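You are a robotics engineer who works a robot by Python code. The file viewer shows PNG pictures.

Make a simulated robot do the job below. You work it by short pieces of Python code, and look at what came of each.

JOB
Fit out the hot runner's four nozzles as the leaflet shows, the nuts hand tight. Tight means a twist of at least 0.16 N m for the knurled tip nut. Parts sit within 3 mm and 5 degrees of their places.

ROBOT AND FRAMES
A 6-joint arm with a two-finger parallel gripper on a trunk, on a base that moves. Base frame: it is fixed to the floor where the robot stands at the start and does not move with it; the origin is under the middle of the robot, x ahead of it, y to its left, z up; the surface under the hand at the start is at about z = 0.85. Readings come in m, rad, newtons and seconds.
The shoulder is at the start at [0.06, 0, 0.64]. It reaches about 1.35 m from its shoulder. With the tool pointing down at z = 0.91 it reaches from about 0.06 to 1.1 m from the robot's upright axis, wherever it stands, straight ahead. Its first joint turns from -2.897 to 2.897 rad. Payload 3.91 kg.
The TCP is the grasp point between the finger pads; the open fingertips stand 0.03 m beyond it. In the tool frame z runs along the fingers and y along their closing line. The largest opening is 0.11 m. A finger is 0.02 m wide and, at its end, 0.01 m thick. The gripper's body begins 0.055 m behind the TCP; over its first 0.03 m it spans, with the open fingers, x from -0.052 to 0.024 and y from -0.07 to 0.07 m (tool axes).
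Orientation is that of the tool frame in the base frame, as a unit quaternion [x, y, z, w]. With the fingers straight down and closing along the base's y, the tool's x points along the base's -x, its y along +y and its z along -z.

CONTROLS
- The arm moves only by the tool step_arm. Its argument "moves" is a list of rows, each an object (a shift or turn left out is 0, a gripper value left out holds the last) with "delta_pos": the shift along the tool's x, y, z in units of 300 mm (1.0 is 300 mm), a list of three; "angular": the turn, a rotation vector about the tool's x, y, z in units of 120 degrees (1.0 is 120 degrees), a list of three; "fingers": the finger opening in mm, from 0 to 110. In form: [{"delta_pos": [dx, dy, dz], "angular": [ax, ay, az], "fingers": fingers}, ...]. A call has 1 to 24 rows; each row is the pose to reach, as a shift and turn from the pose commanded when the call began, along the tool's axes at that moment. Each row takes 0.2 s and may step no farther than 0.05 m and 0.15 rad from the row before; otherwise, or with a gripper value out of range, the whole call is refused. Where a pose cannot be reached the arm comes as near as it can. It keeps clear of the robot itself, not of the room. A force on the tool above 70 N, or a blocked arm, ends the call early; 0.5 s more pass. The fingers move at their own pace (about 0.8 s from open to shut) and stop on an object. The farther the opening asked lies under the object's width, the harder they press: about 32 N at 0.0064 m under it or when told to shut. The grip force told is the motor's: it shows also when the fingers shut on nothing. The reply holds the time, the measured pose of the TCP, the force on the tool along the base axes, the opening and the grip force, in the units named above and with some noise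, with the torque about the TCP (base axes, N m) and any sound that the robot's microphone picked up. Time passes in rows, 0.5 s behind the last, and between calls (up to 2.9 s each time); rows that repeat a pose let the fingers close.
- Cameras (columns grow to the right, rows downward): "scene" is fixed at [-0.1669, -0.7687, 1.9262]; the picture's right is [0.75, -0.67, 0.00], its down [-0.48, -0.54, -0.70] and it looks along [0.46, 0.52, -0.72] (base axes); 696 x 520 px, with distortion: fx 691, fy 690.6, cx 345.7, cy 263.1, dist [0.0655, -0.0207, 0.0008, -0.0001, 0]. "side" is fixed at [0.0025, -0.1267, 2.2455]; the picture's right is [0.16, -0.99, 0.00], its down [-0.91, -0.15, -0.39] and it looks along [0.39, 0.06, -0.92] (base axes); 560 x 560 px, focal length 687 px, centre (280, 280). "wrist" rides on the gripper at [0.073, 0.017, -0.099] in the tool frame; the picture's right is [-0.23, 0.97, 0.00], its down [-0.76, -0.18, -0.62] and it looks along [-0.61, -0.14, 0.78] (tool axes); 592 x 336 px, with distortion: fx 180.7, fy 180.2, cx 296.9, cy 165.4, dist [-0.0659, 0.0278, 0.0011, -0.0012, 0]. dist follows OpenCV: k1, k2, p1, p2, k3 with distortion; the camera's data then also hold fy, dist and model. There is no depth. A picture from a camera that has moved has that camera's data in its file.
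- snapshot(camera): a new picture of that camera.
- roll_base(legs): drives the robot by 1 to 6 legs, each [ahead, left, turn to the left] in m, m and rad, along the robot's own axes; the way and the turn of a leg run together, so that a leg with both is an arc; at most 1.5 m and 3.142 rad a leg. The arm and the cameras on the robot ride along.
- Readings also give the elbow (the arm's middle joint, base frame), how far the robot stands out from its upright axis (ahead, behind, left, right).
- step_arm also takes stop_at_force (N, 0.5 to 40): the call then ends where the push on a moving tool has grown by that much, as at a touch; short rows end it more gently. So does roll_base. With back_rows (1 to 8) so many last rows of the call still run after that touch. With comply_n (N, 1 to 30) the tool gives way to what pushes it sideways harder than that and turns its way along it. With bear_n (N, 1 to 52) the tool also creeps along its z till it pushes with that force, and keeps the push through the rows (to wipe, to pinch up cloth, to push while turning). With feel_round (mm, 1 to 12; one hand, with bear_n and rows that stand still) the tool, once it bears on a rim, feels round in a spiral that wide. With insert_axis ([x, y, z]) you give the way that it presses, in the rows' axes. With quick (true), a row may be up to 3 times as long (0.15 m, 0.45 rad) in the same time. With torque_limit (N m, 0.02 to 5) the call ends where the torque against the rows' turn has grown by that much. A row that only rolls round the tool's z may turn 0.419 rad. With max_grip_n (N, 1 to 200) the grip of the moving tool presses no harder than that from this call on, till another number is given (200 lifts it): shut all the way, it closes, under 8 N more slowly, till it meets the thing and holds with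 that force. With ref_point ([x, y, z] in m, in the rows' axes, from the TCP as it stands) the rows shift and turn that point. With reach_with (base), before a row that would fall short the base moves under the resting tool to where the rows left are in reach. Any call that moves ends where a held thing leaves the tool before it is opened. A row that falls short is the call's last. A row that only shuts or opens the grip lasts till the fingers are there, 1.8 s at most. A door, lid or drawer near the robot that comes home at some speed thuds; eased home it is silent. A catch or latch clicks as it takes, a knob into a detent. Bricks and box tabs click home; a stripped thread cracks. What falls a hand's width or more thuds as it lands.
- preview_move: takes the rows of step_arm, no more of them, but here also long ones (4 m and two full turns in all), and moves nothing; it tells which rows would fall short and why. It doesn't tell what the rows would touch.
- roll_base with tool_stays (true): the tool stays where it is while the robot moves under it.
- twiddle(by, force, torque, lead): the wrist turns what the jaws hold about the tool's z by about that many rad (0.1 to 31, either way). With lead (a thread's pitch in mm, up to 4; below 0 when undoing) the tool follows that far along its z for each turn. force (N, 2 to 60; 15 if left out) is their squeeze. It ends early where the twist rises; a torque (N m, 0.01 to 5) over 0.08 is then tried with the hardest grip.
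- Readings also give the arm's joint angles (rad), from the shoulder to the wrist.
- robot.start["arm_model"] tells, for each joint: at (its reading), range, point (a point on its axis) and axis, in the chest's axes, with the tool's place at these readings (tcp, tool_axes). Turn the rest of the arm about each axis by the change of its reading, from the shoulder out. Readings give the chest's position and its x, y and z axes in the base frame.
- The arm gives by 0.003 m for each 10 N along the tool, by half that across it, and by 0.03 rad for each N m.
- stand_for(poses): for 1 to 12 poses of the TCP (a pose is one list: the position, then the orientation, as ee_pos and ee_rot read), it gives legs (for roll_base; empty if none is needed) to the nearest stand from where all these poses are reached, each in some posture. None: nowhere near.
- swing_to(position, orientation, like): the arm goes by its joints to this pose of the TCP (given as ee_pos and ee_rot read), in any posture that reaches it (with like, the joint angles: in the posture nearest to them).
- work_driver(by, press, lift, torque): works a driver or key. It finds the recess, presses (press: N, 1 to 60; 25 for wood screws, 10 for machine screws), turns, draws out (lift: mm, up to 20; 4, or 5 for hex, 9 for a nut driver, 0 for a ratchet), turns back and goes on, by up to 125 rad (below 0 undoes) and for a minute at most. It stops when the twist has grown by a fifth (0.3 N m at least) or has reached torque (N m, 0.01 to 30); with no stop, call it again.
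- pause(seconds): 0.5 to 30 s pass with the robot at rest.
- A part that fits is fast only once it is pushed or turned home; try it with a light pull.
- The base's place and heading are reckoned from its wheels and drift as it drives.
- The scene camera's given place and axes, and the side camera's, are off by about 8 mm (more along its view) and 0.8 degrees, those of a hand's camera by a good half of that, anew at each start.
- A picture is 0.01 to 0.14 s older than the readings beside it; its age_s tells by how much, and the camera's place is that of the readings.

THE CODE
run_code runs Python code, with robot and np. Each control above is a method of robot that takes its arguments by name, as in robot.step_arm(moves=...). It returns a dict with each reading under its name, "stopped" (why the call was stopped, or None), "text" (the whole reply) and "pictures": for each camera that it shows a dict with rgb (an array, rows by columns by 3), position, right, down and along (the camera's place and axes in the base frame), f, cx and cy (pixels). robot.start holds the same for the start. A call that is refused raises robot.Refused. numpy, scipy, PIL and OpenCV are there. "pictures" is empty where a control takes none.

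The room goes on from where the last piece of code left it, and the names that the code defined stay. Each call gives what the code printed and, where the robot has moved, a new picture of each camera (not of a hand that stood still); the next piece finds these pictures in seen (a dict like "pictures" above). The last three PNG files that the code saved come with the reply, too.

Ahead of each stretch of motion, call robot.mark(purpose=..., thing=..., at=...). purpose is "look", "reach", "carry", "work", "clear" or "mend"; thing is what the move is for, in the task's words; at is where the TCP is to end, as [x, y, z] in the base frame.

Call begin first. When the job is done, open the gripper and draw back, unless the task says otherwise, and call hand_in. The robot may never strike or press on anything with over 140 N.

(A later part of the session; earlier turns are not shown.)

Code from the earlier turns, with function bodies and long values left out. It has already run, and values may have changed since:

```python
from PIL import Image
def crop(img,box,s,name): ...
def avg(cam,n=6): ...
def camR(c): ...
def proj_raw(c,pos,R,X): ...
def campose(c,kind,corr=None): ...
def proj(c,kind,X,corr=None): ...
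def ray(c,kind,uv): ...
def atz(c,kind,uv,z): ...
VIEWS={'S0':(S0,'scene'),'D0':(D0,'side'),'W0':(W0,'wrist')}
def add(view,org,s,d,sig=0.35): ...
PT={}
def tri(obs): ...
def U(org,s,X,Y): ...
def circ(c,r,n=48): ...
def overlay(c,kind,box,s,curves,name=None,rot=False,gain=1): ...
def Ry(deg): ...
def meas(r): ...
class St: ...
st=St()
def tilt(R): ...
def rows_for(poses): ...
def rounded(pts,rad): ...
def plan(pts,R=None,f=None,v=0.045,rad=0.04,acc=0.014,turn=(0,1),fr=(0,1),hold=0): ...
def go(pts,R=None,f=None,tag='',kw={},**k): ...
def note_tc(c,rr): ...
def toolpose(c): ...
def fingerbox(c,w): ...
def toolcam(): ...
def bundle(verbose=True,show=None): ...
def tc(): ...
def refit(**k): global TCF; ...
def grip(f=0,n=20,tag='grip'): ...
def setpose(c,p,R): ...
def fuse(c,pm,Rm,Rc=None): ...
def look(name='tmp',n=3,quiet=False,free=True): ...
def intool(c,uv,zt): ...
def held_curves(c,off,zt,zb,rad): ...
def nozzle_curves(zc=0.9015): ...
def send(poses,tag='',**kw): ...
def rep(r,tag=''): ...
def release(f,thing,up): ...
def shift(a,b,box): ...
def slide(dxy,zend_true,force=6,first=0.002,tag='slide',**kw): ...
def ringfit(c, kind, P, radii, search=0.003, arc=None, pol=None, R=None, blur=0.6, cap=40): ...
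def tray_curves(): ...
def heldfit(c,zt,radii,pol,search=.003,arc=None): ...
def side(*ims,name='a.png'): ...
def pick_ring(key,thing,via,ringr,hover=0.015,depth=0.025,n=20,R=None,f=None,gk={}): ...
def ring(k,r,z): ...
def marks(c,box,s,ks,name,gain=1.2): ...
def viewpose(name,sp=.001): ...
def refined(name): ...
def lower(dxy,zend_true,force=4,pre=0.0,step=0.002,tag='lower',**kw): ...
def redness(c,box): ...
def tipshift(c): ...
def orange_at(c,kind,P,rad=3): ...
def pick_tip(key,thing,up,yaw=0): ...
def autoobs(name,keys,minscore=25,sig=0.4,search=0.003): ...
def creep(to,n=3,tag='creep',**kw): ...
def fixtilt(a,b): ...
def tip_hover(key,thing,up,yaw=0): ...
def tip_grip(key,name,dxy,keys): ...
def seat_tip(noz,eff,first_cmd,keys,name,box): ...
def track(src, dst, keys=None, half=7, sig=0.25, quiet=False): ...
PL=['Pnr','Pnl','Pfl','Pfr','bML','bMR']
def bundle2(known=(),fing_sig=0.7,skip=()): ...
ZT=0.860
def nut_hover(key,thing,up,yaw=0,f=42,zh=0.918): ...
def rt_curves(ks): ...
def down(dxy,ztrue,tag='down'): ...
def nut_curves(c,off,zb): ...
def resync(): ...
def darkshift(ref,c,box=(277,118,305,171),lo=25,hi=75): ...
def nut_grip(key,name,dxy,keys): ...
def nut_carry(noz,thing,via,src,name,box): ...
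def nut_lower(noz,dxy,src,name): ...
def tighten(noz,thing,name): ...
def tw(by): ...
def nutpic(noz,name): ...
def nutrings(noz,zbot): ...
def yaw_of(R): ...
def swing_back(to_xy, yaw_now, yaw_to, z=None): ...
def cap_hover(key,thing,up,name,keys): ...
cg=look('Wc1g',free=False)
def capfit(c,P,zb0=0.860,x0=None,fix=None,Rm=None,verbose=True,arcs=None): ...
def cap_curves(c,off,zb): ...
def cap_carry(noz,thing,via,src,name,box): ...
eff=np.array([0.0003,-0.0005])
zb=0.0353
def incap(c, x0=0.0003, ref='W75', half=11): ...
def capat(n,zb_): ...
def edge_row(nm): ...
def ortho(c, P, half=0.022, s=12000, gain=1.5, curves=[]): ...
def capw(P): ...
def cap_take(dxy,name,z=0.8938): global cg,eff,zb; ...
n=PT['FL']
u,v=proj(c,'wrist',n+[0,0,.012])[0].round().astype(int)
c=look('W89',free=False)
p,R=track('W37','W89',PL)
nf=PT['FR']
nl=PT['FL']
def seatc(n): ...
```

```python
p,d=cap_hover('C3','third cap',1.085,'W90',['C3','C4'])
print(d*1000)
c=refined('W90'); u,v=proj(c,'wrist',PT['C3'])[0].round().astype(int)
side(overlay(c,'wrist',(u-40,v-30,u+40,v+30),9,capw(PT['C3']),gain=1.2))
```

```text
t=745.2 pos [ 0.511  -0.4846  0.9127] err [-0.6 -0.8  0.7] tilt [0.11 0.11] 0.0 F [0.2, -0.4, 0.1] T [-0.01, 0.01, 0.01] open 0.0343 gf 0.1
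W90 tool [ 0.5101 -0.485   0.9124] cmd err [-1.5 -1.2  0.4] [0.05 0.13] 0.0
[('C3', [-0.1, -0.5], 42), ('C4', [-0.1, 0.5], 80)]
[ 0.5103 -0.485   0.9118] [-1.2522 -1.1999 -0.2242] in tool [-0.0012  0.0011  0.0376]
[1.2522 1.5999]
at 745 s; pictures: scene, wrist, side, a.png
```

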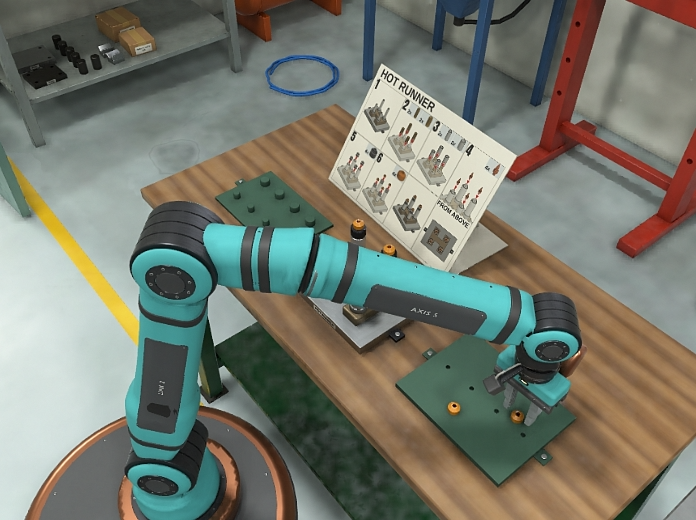

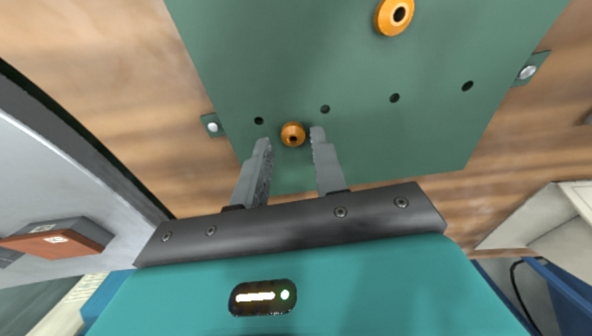

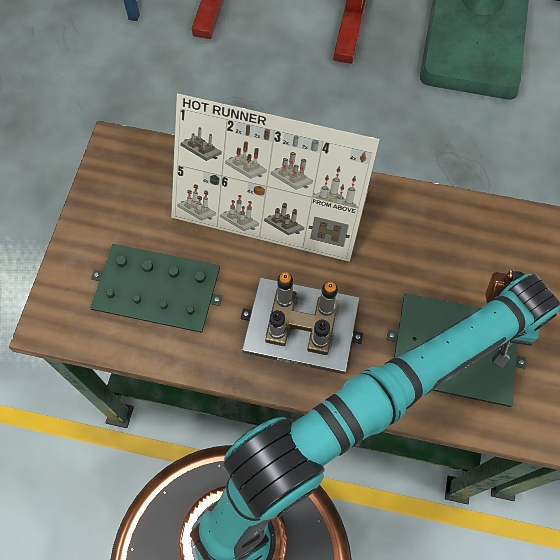

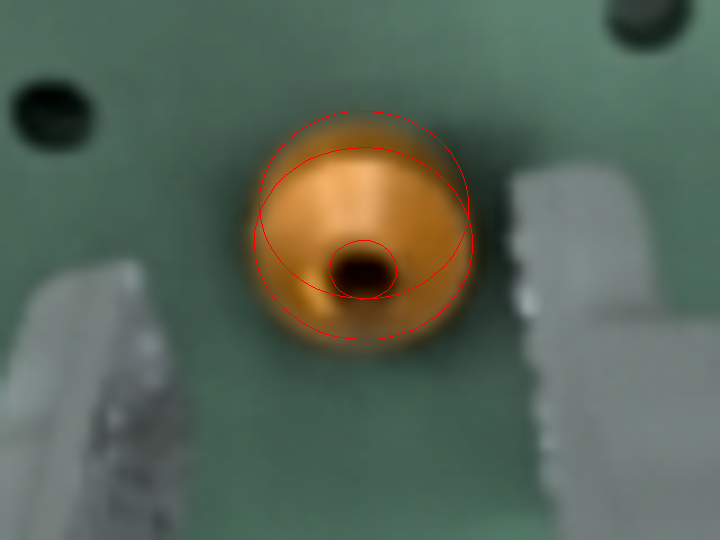

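```python
cap_take([0.0006,0.0007],'Wc3g')
p,d=cap_carry('NL','third cap',[[0.458,-0.22,1.054]],'W42','W91',(160,30,370,210))
print(edge_row('W91'))
```

```text
down t=746.7 pos [ 0.511  -0.4834  0.8922] err [-1.2 -0.3 -1.6] tilt [0.11 0.11] 0.0 F [0.2, -0.5, -0.6] T [0.0, -0.01, -0.02] open 0.0343 gf 0.0
grip t=747.3 pos [ 0.5112 -0.4832  0.8911] err [-1.  -0.1 -2.7] tilt [-0.11  0.46] -0.12 F [0.3, 1.0, 1.0] T [0.01, -0.01, 0.04] open 0.0201 gf 31.9
    ['mean force: [0.12, 0.28, 0.43]']
Wc3g tool [ 0.511  -0.483   0.8915] cmd err [-1.1  0.1 -2.3] [-0.07  0.34] -0.09
held [ 0.0005 -0.0002  0.0185] 36.7463834735406 zb 0.031456449595740454 row 130.7289325594902 e by row 0.09476174079439692
 t=751.8 pos [ 0.4632 -0.0434  1.0258] err [-1.1  0.2 -2.7] tilt [-0.11  0.23] -0.11 F [0.4, 0.1, 0.0] T [-0.01, -0.01, 0.02] open 0.0201 gf 31.7
W91 tool [ 0.4631 -0.0433  1.026 ] cmd err [-1.2  0.3 -2.5] [-0.04  0.12] -0.04
[('Pnr', [-0.5, -0.8], 1.0), ('Pnl', [-0.1, -1.2], 1.0), ('Pfl', [0.0, -0.6], 0.99), ('bML', [-0.0, -1.1], 1.0)]
[ 0.4642 -0.0436  1.026 ] err [-0.037   0.0078 -2.4993] d [ 0.037  -0.0078]
130.2470059990883
at 752 s; pictures: scene, wrist, side, a.png
```

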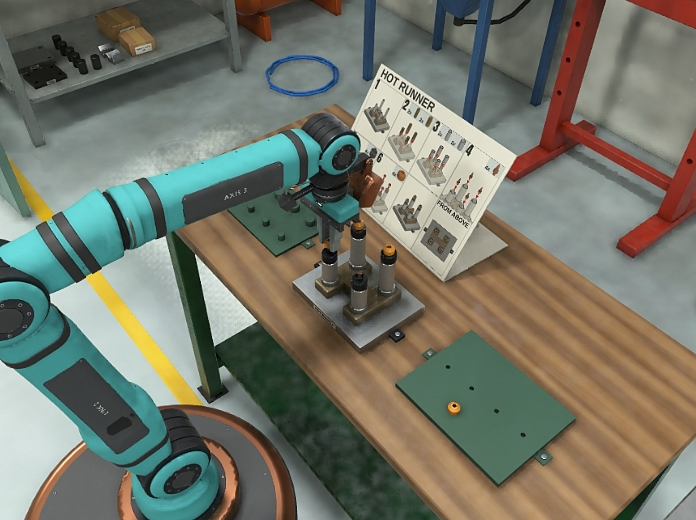

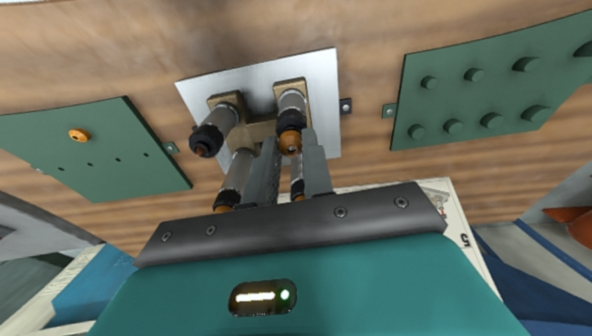

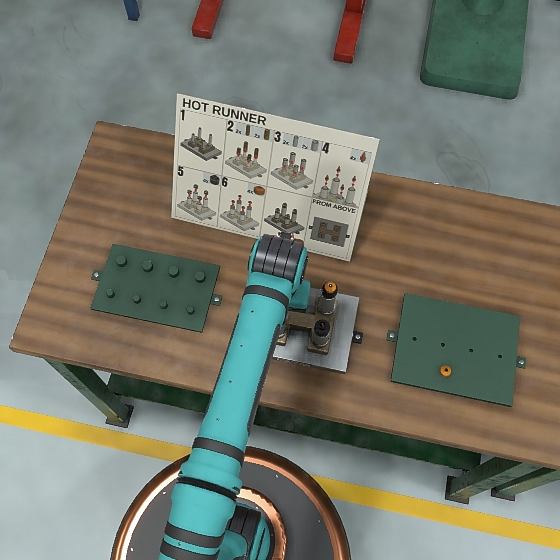

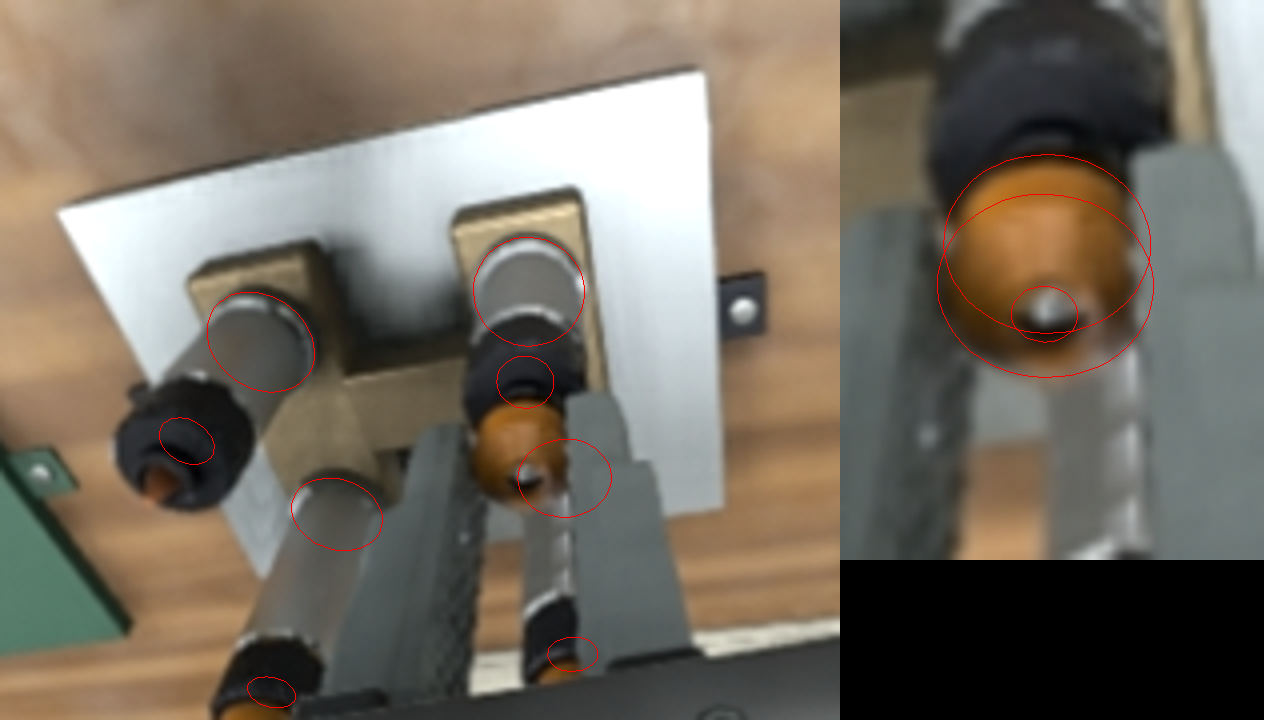

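```python
st.err=np.array([0,0,-0.0025])
r=lower([-0.0001,0.0],1.0082,force=4,pre=0.005,step=0.0015)
nutpic('NL','W92'); p,R=track('W42','W92',PL); print(p,edge_row('W92'))
```

```text
lower t=754.3 pos [ 0.464  -0.0426  1.0137] err [-0.2  1.   3. ] tilt [0.   0.23] -0.11 F [2.6, -0.6, -1.2] T [-0.01, -0.05, -0.01] open 0.0201 gf 32.1
    ["stopped in row 10: the force on the tool changed by as much as was asked; the commanded pose now lies on the row's line, as far along as the tool got"]
W92 tool [ 0.4633 -0.0436  1.0136] cmd err [-0.9  0.  -0.1] [0.04 0.2 ] -0.05
[('Pnr', [-0.3, -0.2], 1.0), ('Pnl', [0.2, -0.7], 1.0), ('Pfl', [0.2, -0.3], 1.0), ('bML', [0.1, -0.5], 0.98)]
[ 0.4639 -0.044   1.0133] 130.40207716822624
at 754 s; pictures: scene, wrist, side, a.png
```

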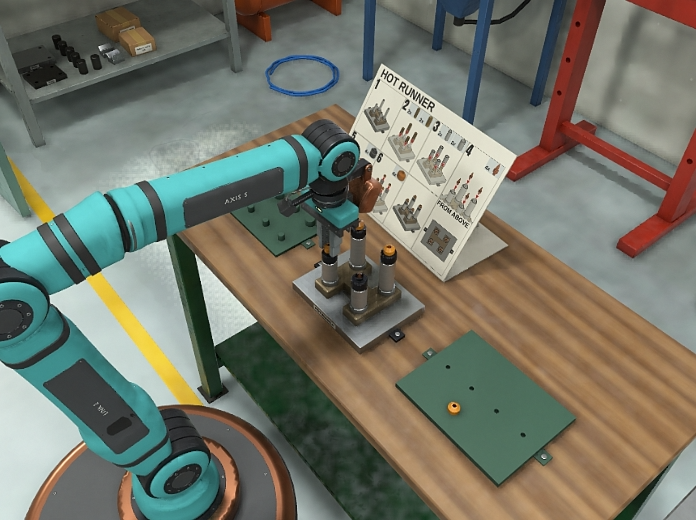

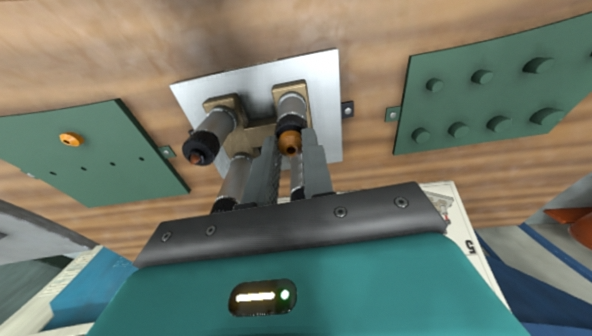

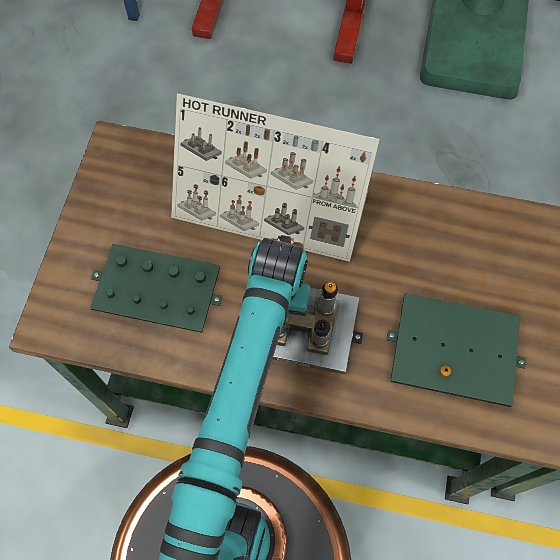

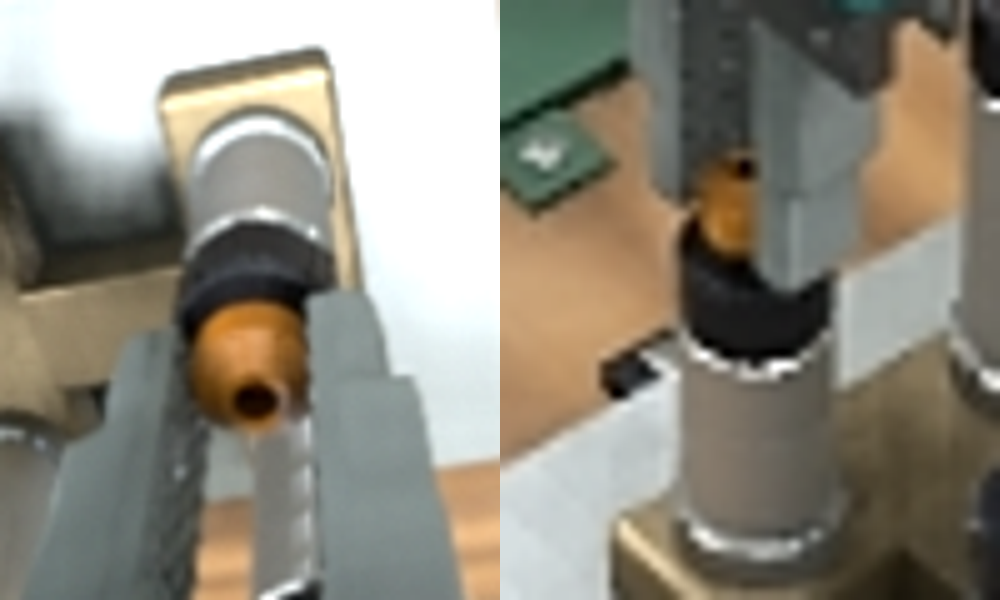

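```python
st.err=np.array([0,0,-0.0005])
r=lower([0.0006,0.0],1.0078,force=5,step=0.0012)
nutpic('NL','W93'); p,R=track('W42','W93',PL); print(p,edge_row('W93'))
```

```text
lower t=755.7 pos [ 0.4641 -0.043   1.01  ] err [-0.7  0.6  1.7] tilt [-0.11  0.11] -0.11 F [-1.8, -2.5, 0.3] T [-0.09, 0.05, 0.01] open 0.0201 gf 32.5
W93 tool [ 0.4641 -0.0436  1.0101] cmd err [-0.7  0.   1.8] [-0.08  0.11] -0.08
[('Pnr', [-0.2, 0.0], 1.0), ('Pnl', [-0.0, -0.3], 1.0), ('Pfl', [-0.1, -0.2], 0.99), ('bML', [-0.1, -0.2], 0.99)]
[ 0.4643 -0.0437  1.01  ] 130.526058614254
at 756 s; pictures: scene, wrist, side, a.png
```

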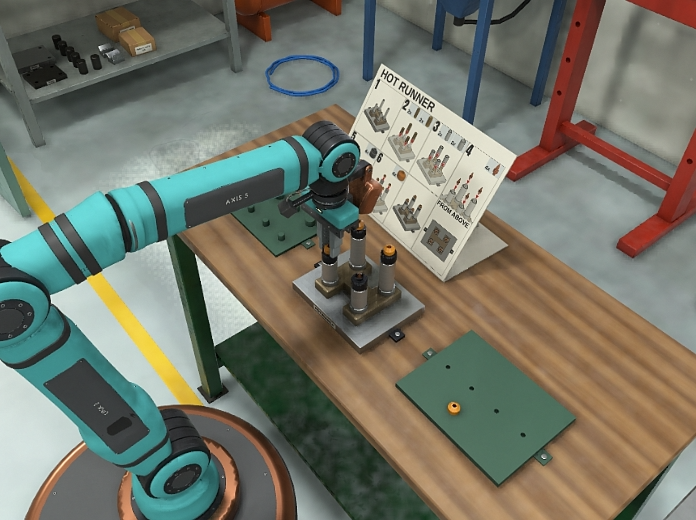

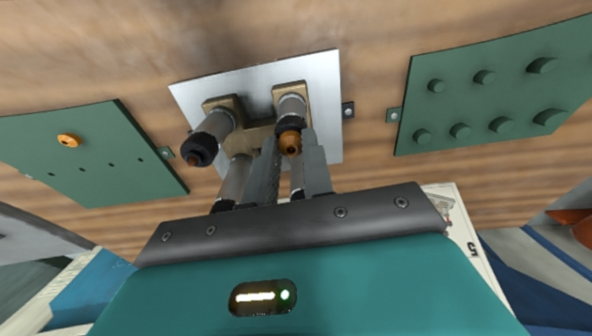

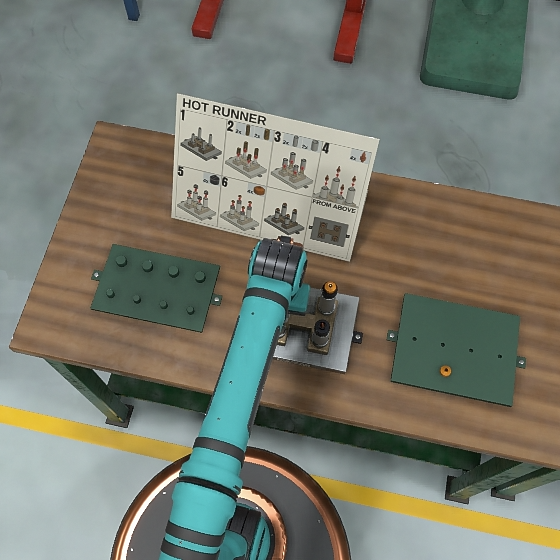

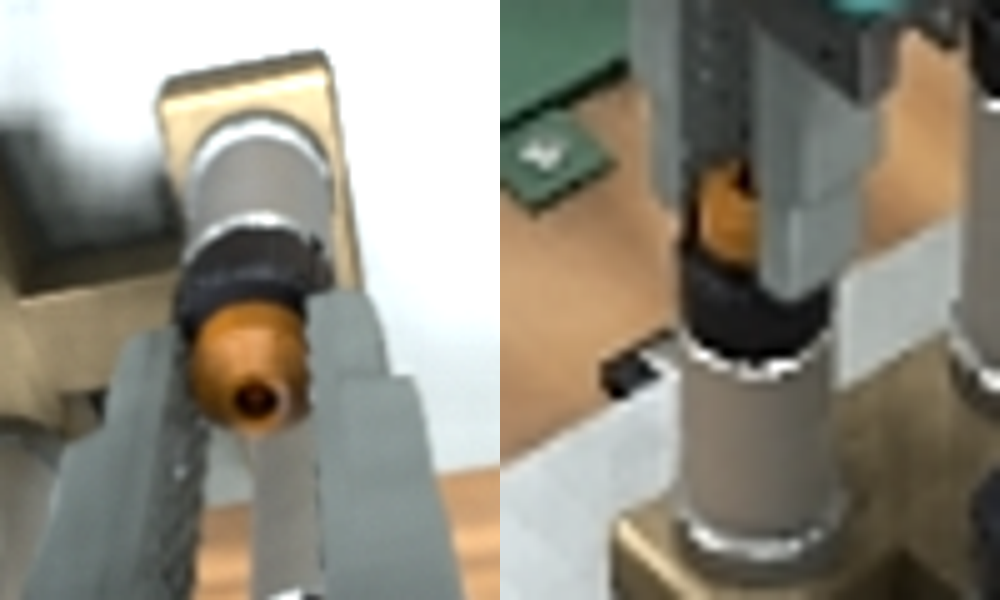

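```python
r=creep(st.p+[-0.0003,-0.0004,-0.0016],n=3,tag='set',stop_at_force=6)
st.p[2]=max(st.p[2],min(r['ee_pos'][2],1.0085))
release(26,'third cap',1.062)
c=look('W94',free=False); p,R=track('W42','W94',PL); print(p,edge_row('W94'))
nn=PT['NL']
side(ortho(refined('W89'),nf+[.003,0,.011],half=.024,s=9000,curves=seatc(nf)),ortho(refined('W94'),nn+[.003,0,.011],half=.024,s=9000,curves=seatc(nn)))
```

```text
set t=756.4 pos [ 0.4647 -0.0427  1.0088] err [0.2 1.3 2.1] tilt [-0.11  0.11] -0.11 F [-1.7, -3.1, 1.5] T [-0.06, 0.05, -0.03] open 0.0201 gf 32.0
open t=757.1 pos [ 0.4651 -0.0448  1.0076] err [ 0.6 -0.8 -0.9] tilt [-0.11  0.11] -0.0 F [1.4, -0.3, -0.4] T [-0.02, -0.02, 0.01] open 0.0288 gf 15.8
    ['mean force: [-0.35, -1.3, 0.25]']
W94 tool [ 0.4652 -0.0443  1.0078] cmd err [ 0.7 -0.3 -0.7] [-0.13  0.12] -0.02
[('Pnr', [-0.5, 0.3], 1.0), ('Pnl', [-0.4, -0.0], 1.0), ('Pfl', [-0.5, 0.2], 0.99), ('bML', [-0.2, 0.0], 0.99)]
[ 0.4652 -0.044   1.0076] 129.90953940153122
at 757 s; pictures: scene, wrist, side, a.png
```

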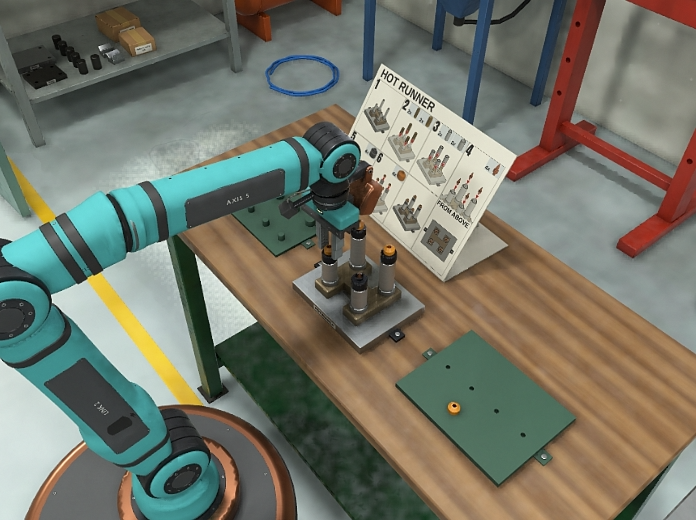

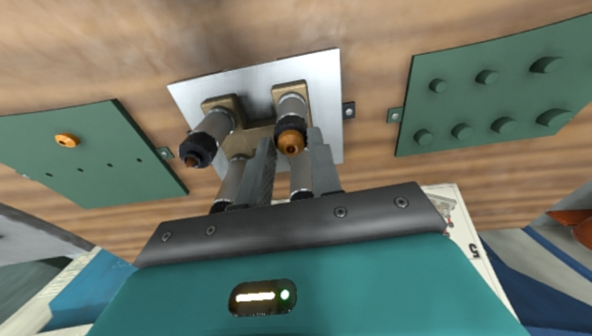

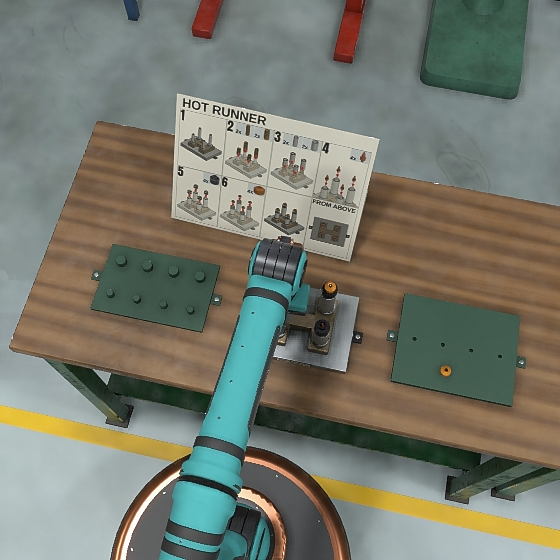

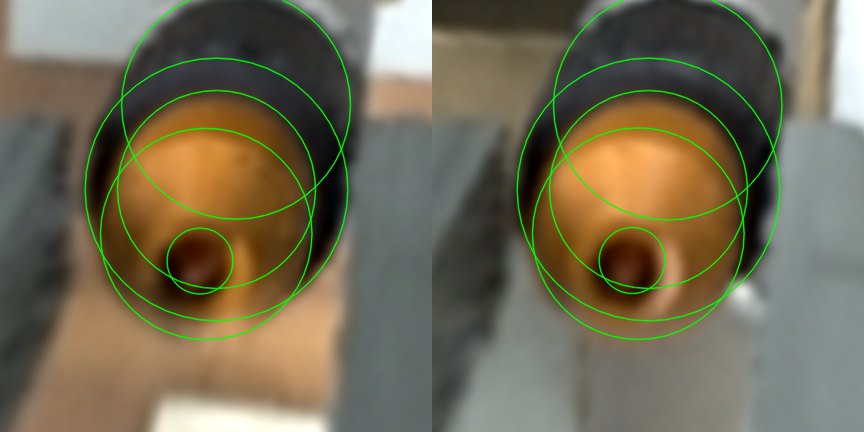

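```python
send([(st.p,st.R,34)],'open')
p,d=cap_hover('C4','fourth cap',1.062,'W95',['C4'])
print(d*1000)
c=refined('W95'); u,v=proj(c,'wrist',PT['C4'])[0].round().astype(int)
side(overlay(c,'wrist',(u-40,v-30,u+40,v+30),9,capw(PT['C4']),gain=1.2))
```

```text
open t=757.8 pos [ 0.4646 -0.0448  1.0076] err [ 0.1 -0.8 -0.9] tilt [-0.11  0.23] -0.0 F [-0.1, 0.7, -0.4] T [0.01, -0.02, 0.01] open 0.0339 gf 0.2
    ['mean force: [0.25, -0.13, 0.41]']
 t=761.8 pos [ 0.4416 -0.3991  0.9109] err [-0.1  0.8 -1.1] tilt [0.11 0.23] -0.11 F [-0.3, -0.9, 0.6] T [-0.02, 0.01, 0.0] open 0.0339 gf 0.1
W95 tool [ 0.4414 -0.3997  0.9106] cmd err [-0.3  0.2 -1.4] [0.08 0.13] -0.02
[('C4', [-1.0, 0.8], 44)]
[ 0.4421 -0.4004  0.911 ] [ 0.3702 -0.5431 -0.9929] in tool [0.0004 0.0005 0.0371]
[-0.3702  0.9431]
at 762 s; pictures: scene, wrist, side, a.png
```

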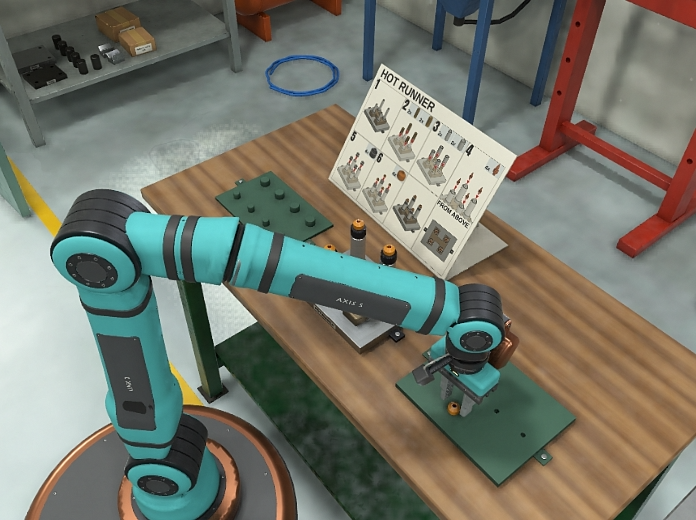

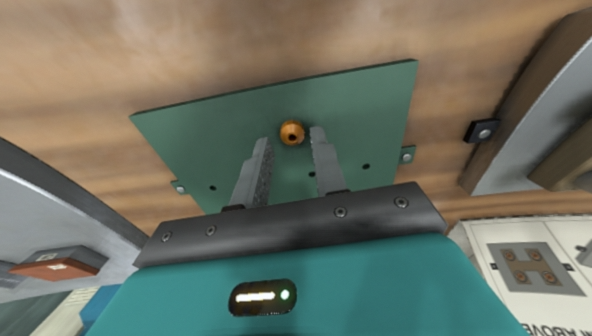

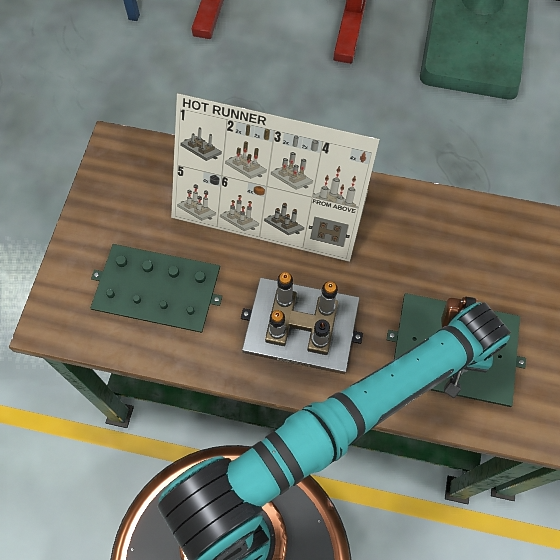

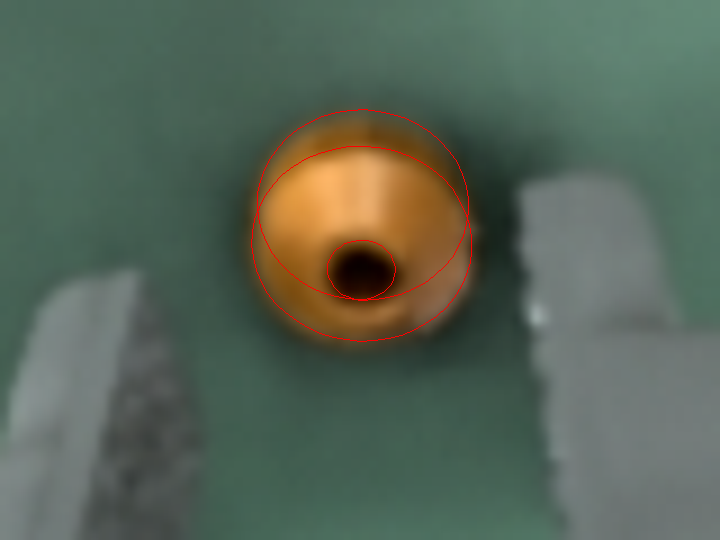

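```python
cap_take([-0.0006,0.0006],'Wc4g',z=0.8953)
p,d=cap_carry('NR','fourth cap',[[0.448,-0.3,1.052]],'W46','W96',(220,30,440,210))
print(edge_row('W96'))
```

```text
down t=763.2 pos [ 0.4413 -0.3993  0.8945] err [ 0.2 -0.  -0.8] tilt [0.11 0.23] -0.11 F [0.1, 0.1, 0.5] T [-0.03, 0.03, -0.02] open 0.0339 gf 0.0
grip t=763.8 pos [ 0.4414 -0.3995  0.8941] err [ 0.3 -0.2 -1.2] tilt [0.   0.34] -0.11 F [-0.2, -0.4, 0.8] T [-0.01, -0.01, 0.01] open 0.0204 gf 31.9
    ['mean force: [0.0, 0.02, 0.25]']
Wc4g tool [ 0.4417 -0.4     0.8942] cmd err [ 0.6 -0.8 -1.1] [-0.02  0.28] -0.08
held [-0.0002 -0.0004  0.0212] 33.6069325039245 zb 0.03419997687767118 row 129.5466472506523 e by row -0.21466765250892994
 t=767.5 pos [ 0.4578 -0.1329  1.0303] err [-0.7  0.8 -0.9] tilt [0.   0.34] -0.11 F [0.6, -0.3, -0.8] T [0.01, -0.03, -0.03] open 0.0204 gf 32.4
W96 tool [ 0.458  -0.1332  1.0302] cmd err [-0.5  0.5 -1. ] [-0.01  0.17] -0.0
[('Pnr', [0.5, -0.4], 1.0), ('Pnl', [-0.1, -0.6], 1.0), ('Pfl', [-0.1, -0.7], 1.0), ('bML', 'lost', 0.81), ('bMR', [0.4, -0.0], 0.99)]
[ 0.4582 -0.1335  1.031 ] err [-0.2965  0.138  -0.2027] d [ 0.2965 -0.138 ]
129.2142857313156
at 768 s; pictures: scene, wrist, side, a.png
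```

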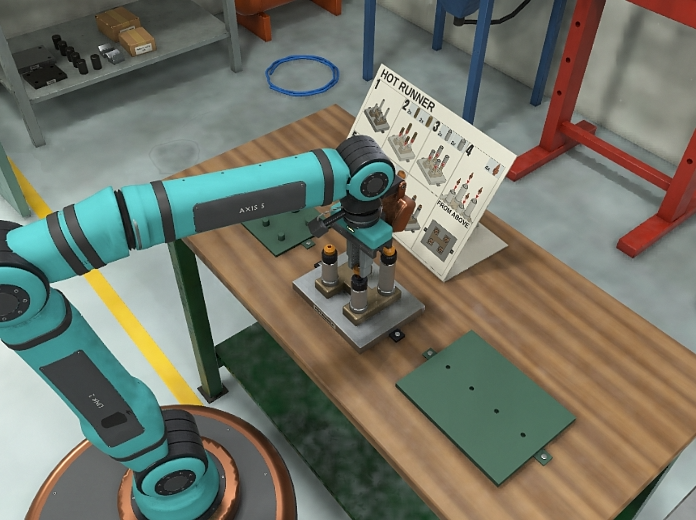

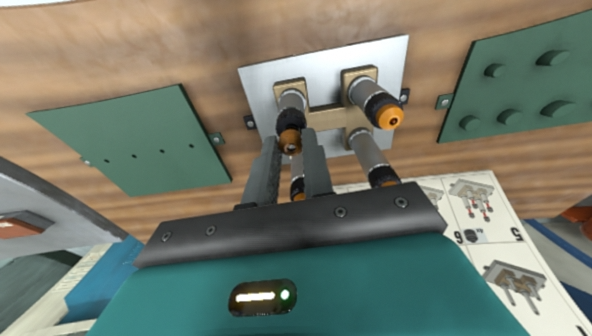

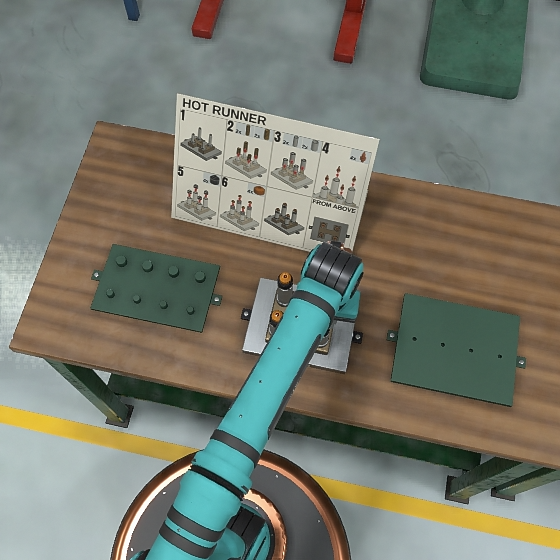

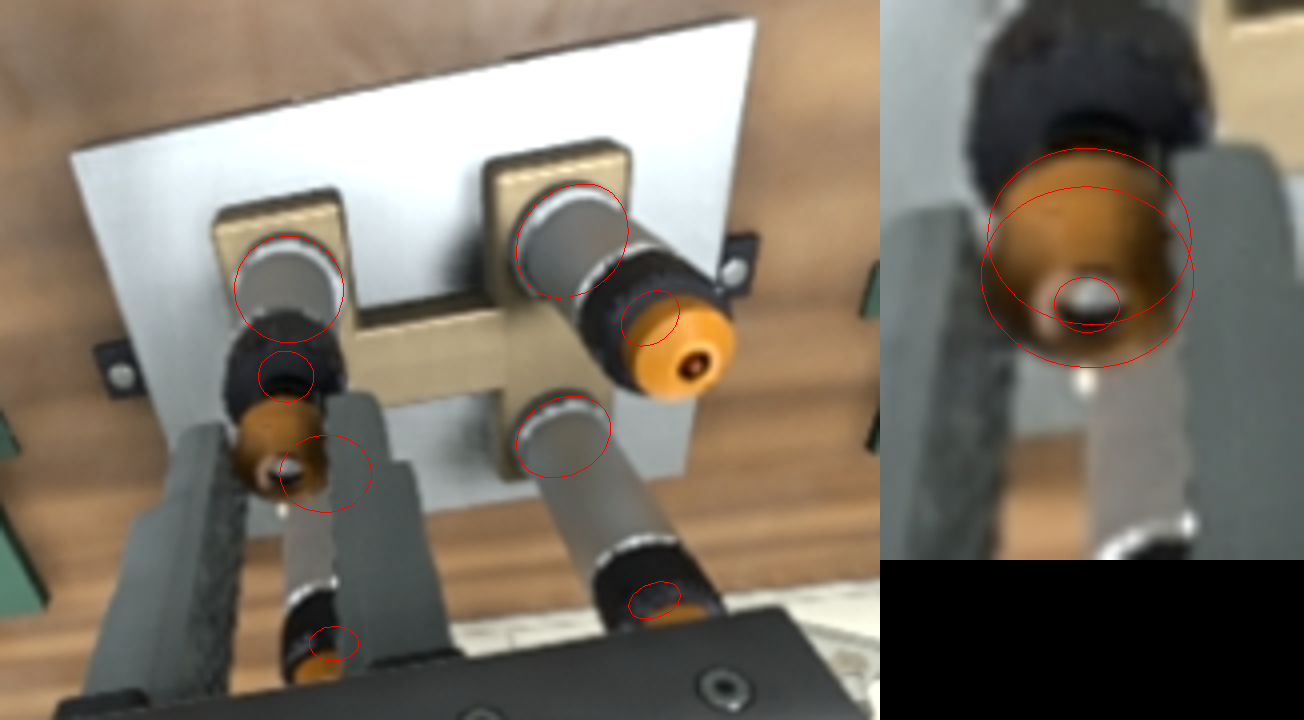

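```python
st.err=np.array([0,0,-0.0004])
r=lower([0.0003,0.0],1.0086,force=5,pre=0.006,step=0.0015)
nutpic('NR','W97'); p,R=track('W46','W97',PL); print(p,edge_row('W97'))
```

```text
lower t=770.1 pos [ 0.4596 -0.1329  1.0144] err [0.8 0.8 5.4] tilt [0.11 0.34] -0.11 F [1.5, -0.1, -0.5] T [0.01, -0.03, -0.02] open 0.0204 gf 31.9
    ["stopped in row 10: the force on the tool changed by as much as was asked; the commanded pose now lies on the row's line, as far along as the tool got"]
W97 tool [ 0.4594 -0.1331  1.015 ] cmd err [0.6 0.6 0.6] [0.09 0.24] -0.1
[('Pnr', [1.2, 0.0], 1.0), ('Pnl', [0.7, 0.5], 1.0), ('Pfl', [0.3, -0.1], 0.99), ('bML', 'lost', 0.79), ('bMR', [0.8, -0.2], 0.99)]
[ 0.4589 -0.1341  1.0155] 129.44999995827675
at 770 s; pictures: scene, wrist, side, a.png
```

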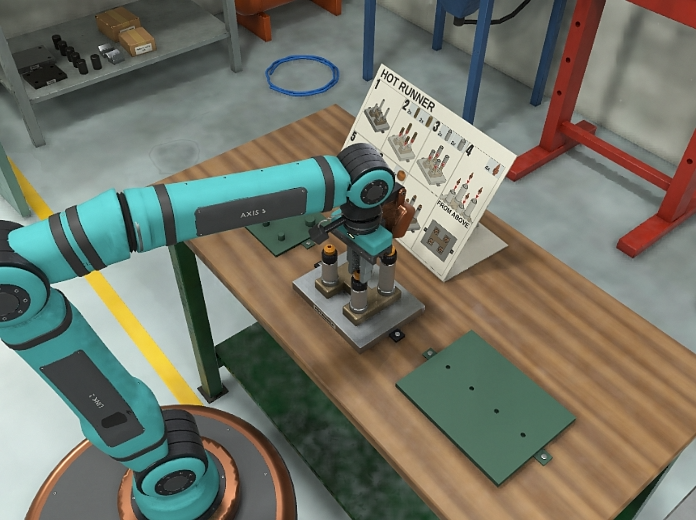

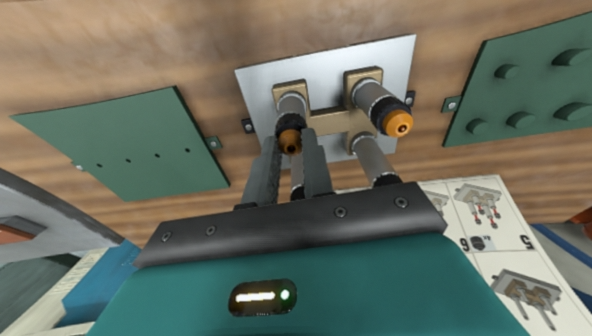

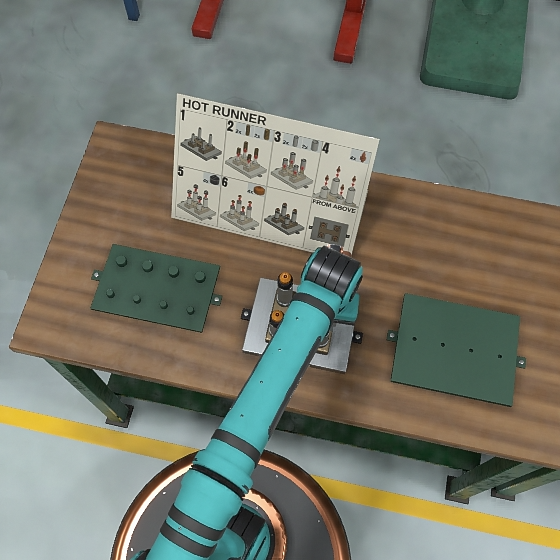

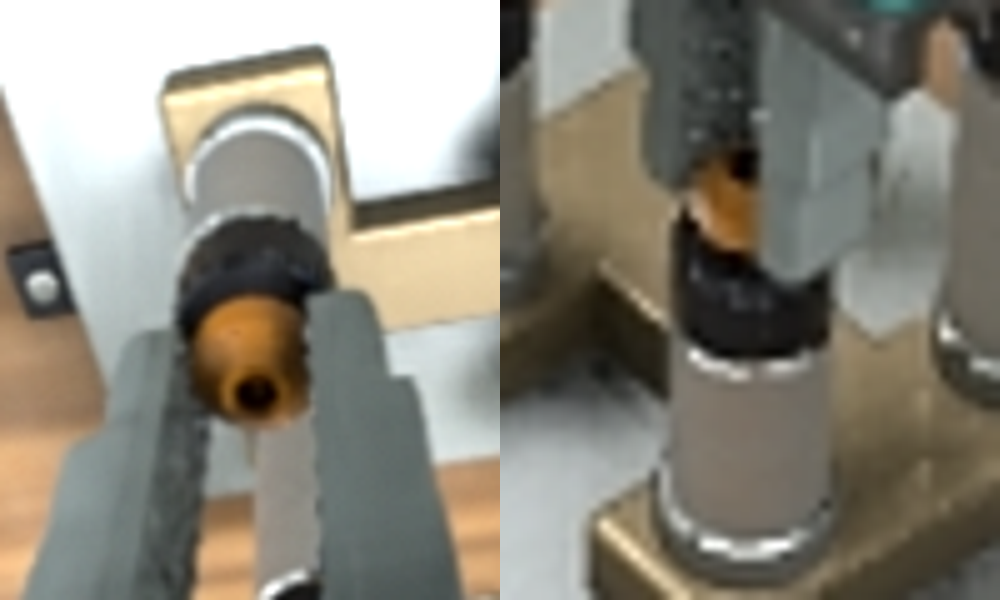

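```python
st.err=np.array([0,0,0.0005])
r=lower([0.0002,0.0],1.0085,force=6,step=0.0012)
nutpic('NR','W98'); p,R=track('W46','W98',PL); print(p,edge_row('W98'))
```

```text
lower t=771.8 pos [ 0.4582 -0.134   1.0087] err [-0.8 -0.3  0.7] tilt [0.11 0.23] -0.11 F [0.5, 0.2, 4.0] T [-0.01, 0.02, -0.02] open 0.0204 gf 32.1
W98 tool [ 0.4585 -0.1335  1.0096] cmd err [-0.6  0.2  1.6] [0.08 0.17] -0.1
[('Pnr', [0.4, -0.8], 0.99), ('Pnl', [0.1, -0.5], 1.0), ('Pfl', [-0.1, -0.8], 1.0), ('bML', 'lost', 0.75), ('bMR', [0.2, -0.7], 0.96)]
[ 0.459  -0.1339  1.0104] 129.5204918384552
at 772 s; pictures: scene, wrist, side, a.png
```

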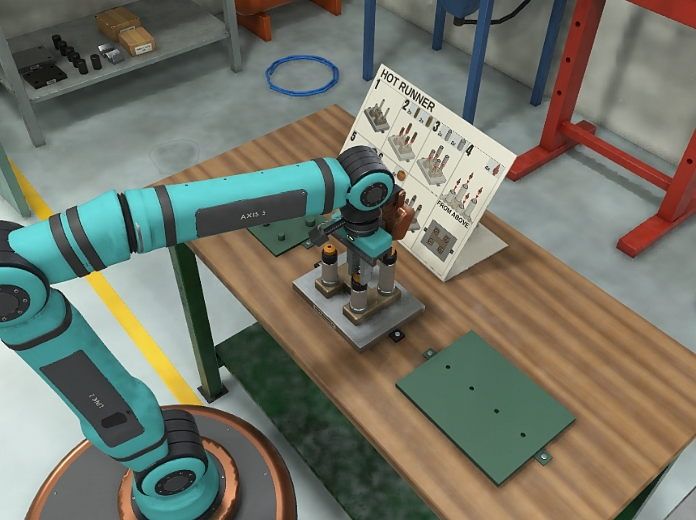

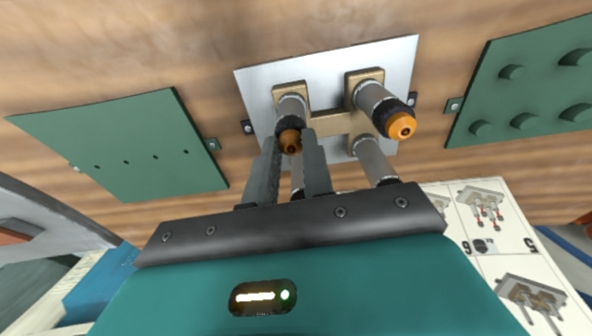

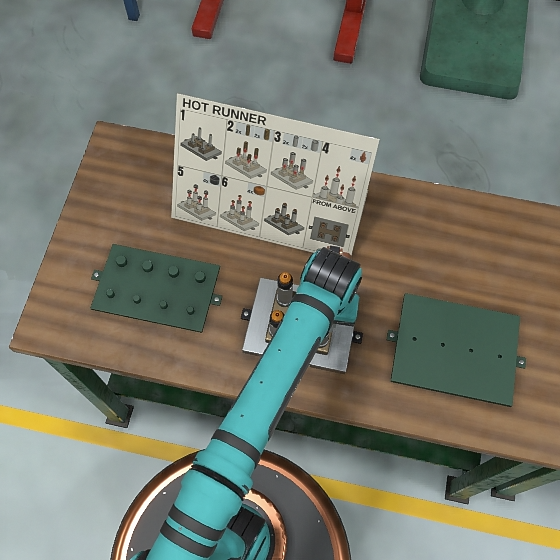

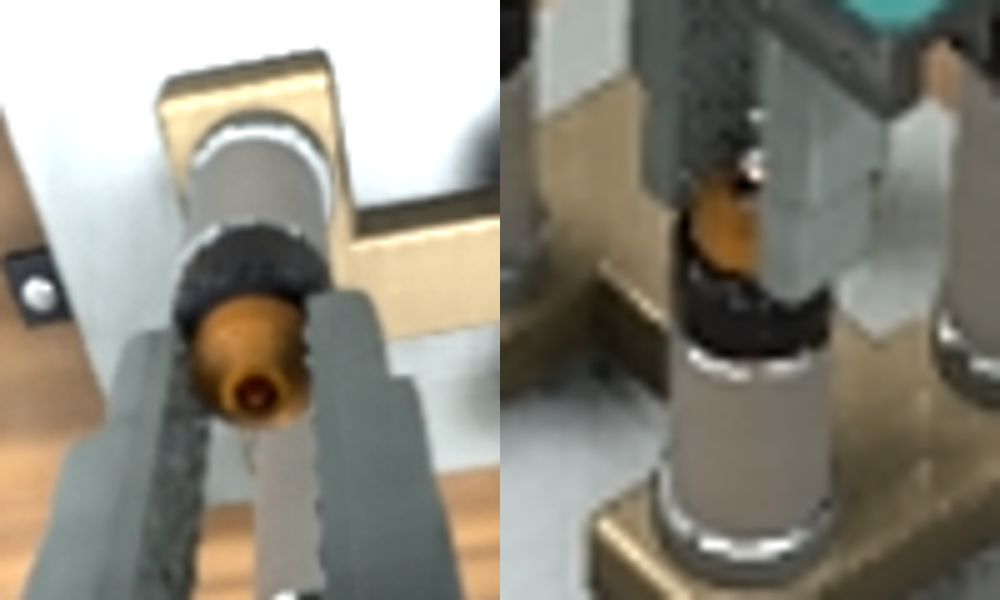

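```python
st.p[2]=1.0092
robot.mark(purpose='clear',thing='fourth cap',at=[0.485,-0.09,1.15])
send([(st.p,st.R,36)],'open')
c=look('W99',free=False); p,R=track('W46','W99',PL); print(p,edge_row('W99'))
nr=PT['NR']
side(ortho(refined('W89'),nf+[.003,0,.011],half=.024,s=9000,curves=seatc(nf)),ortho(refined('W99'),nr+[.003,0,.011],half=.024,s=9000,curves=seatc(nr)),ortho(refined('W99'),nn+[.003,0.003,.011],half=.024,s=9000,curves=seatc(nn)))
Image.open('a.png').save('b.png')
go([[st.p[0],st.p[1],1.085],[0.485,-0.09,1.15]],Ry(0),f=60,fr=(.4,1),rad=0.03,acc=0.012)
c=look('W100'); Sx=avg('scene'); u,v=proj(Sx,'scene',(PT['FL']+PT['NR'])/2)[0].round().astype(int)
side(overlay(Sx,'scene',(u-55,v-45,u+55,v+60),7,[],gain=1.2),overlay(c,'wrist',(225,60,365,190),5,[],gain=1.2))
```

```text
open t=772.5 pos [ 0.458  -0.1332  1.0089] err [-1.   0.5 -0.3] tilt [0.   0.23] -0.11 F [0.1, -0.3, 0.0] T [0.0, -0.04, -0.04] open 0.0364 gf 0.1
    ['mean force: [0.2, -0.18, 1.5]']
W99 tool [ 0.4583 -0.1337  1.0089] cmd err [-0.7 -0.1 -0.3] [-0.01  0.18] -0.08
[('Pnr', [0.4, -0.4], 1.0), ('Pnl', [0.2, -0.2], 1.0), ('Pfl', [-0.0, -0.5], 0.99), ('bML', 'lost', 0.8), ('bMR', [0.2, -0.2], 0.94)]
[ 0.4585 -0.1341  1.0092] 130.92137098312378
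 t=774.4 pos [ 0.4827 -0.0908  1.1508] err [-2.3 -0.8  0.8] tilt [0.   0.23] -0.11 F [-0.9, 0.3, -0.1] T [-0.02, -0.02, -0.02] open 0.0603 gf 0.0
W100 tool [ 0.4834 -0.0911  1.1501] cmd err [-1.6 -1.1  0.1] [-0.02  0.08] -0.04
at 774 s; pictures: scene, wrist, side, b.png, a.png
```

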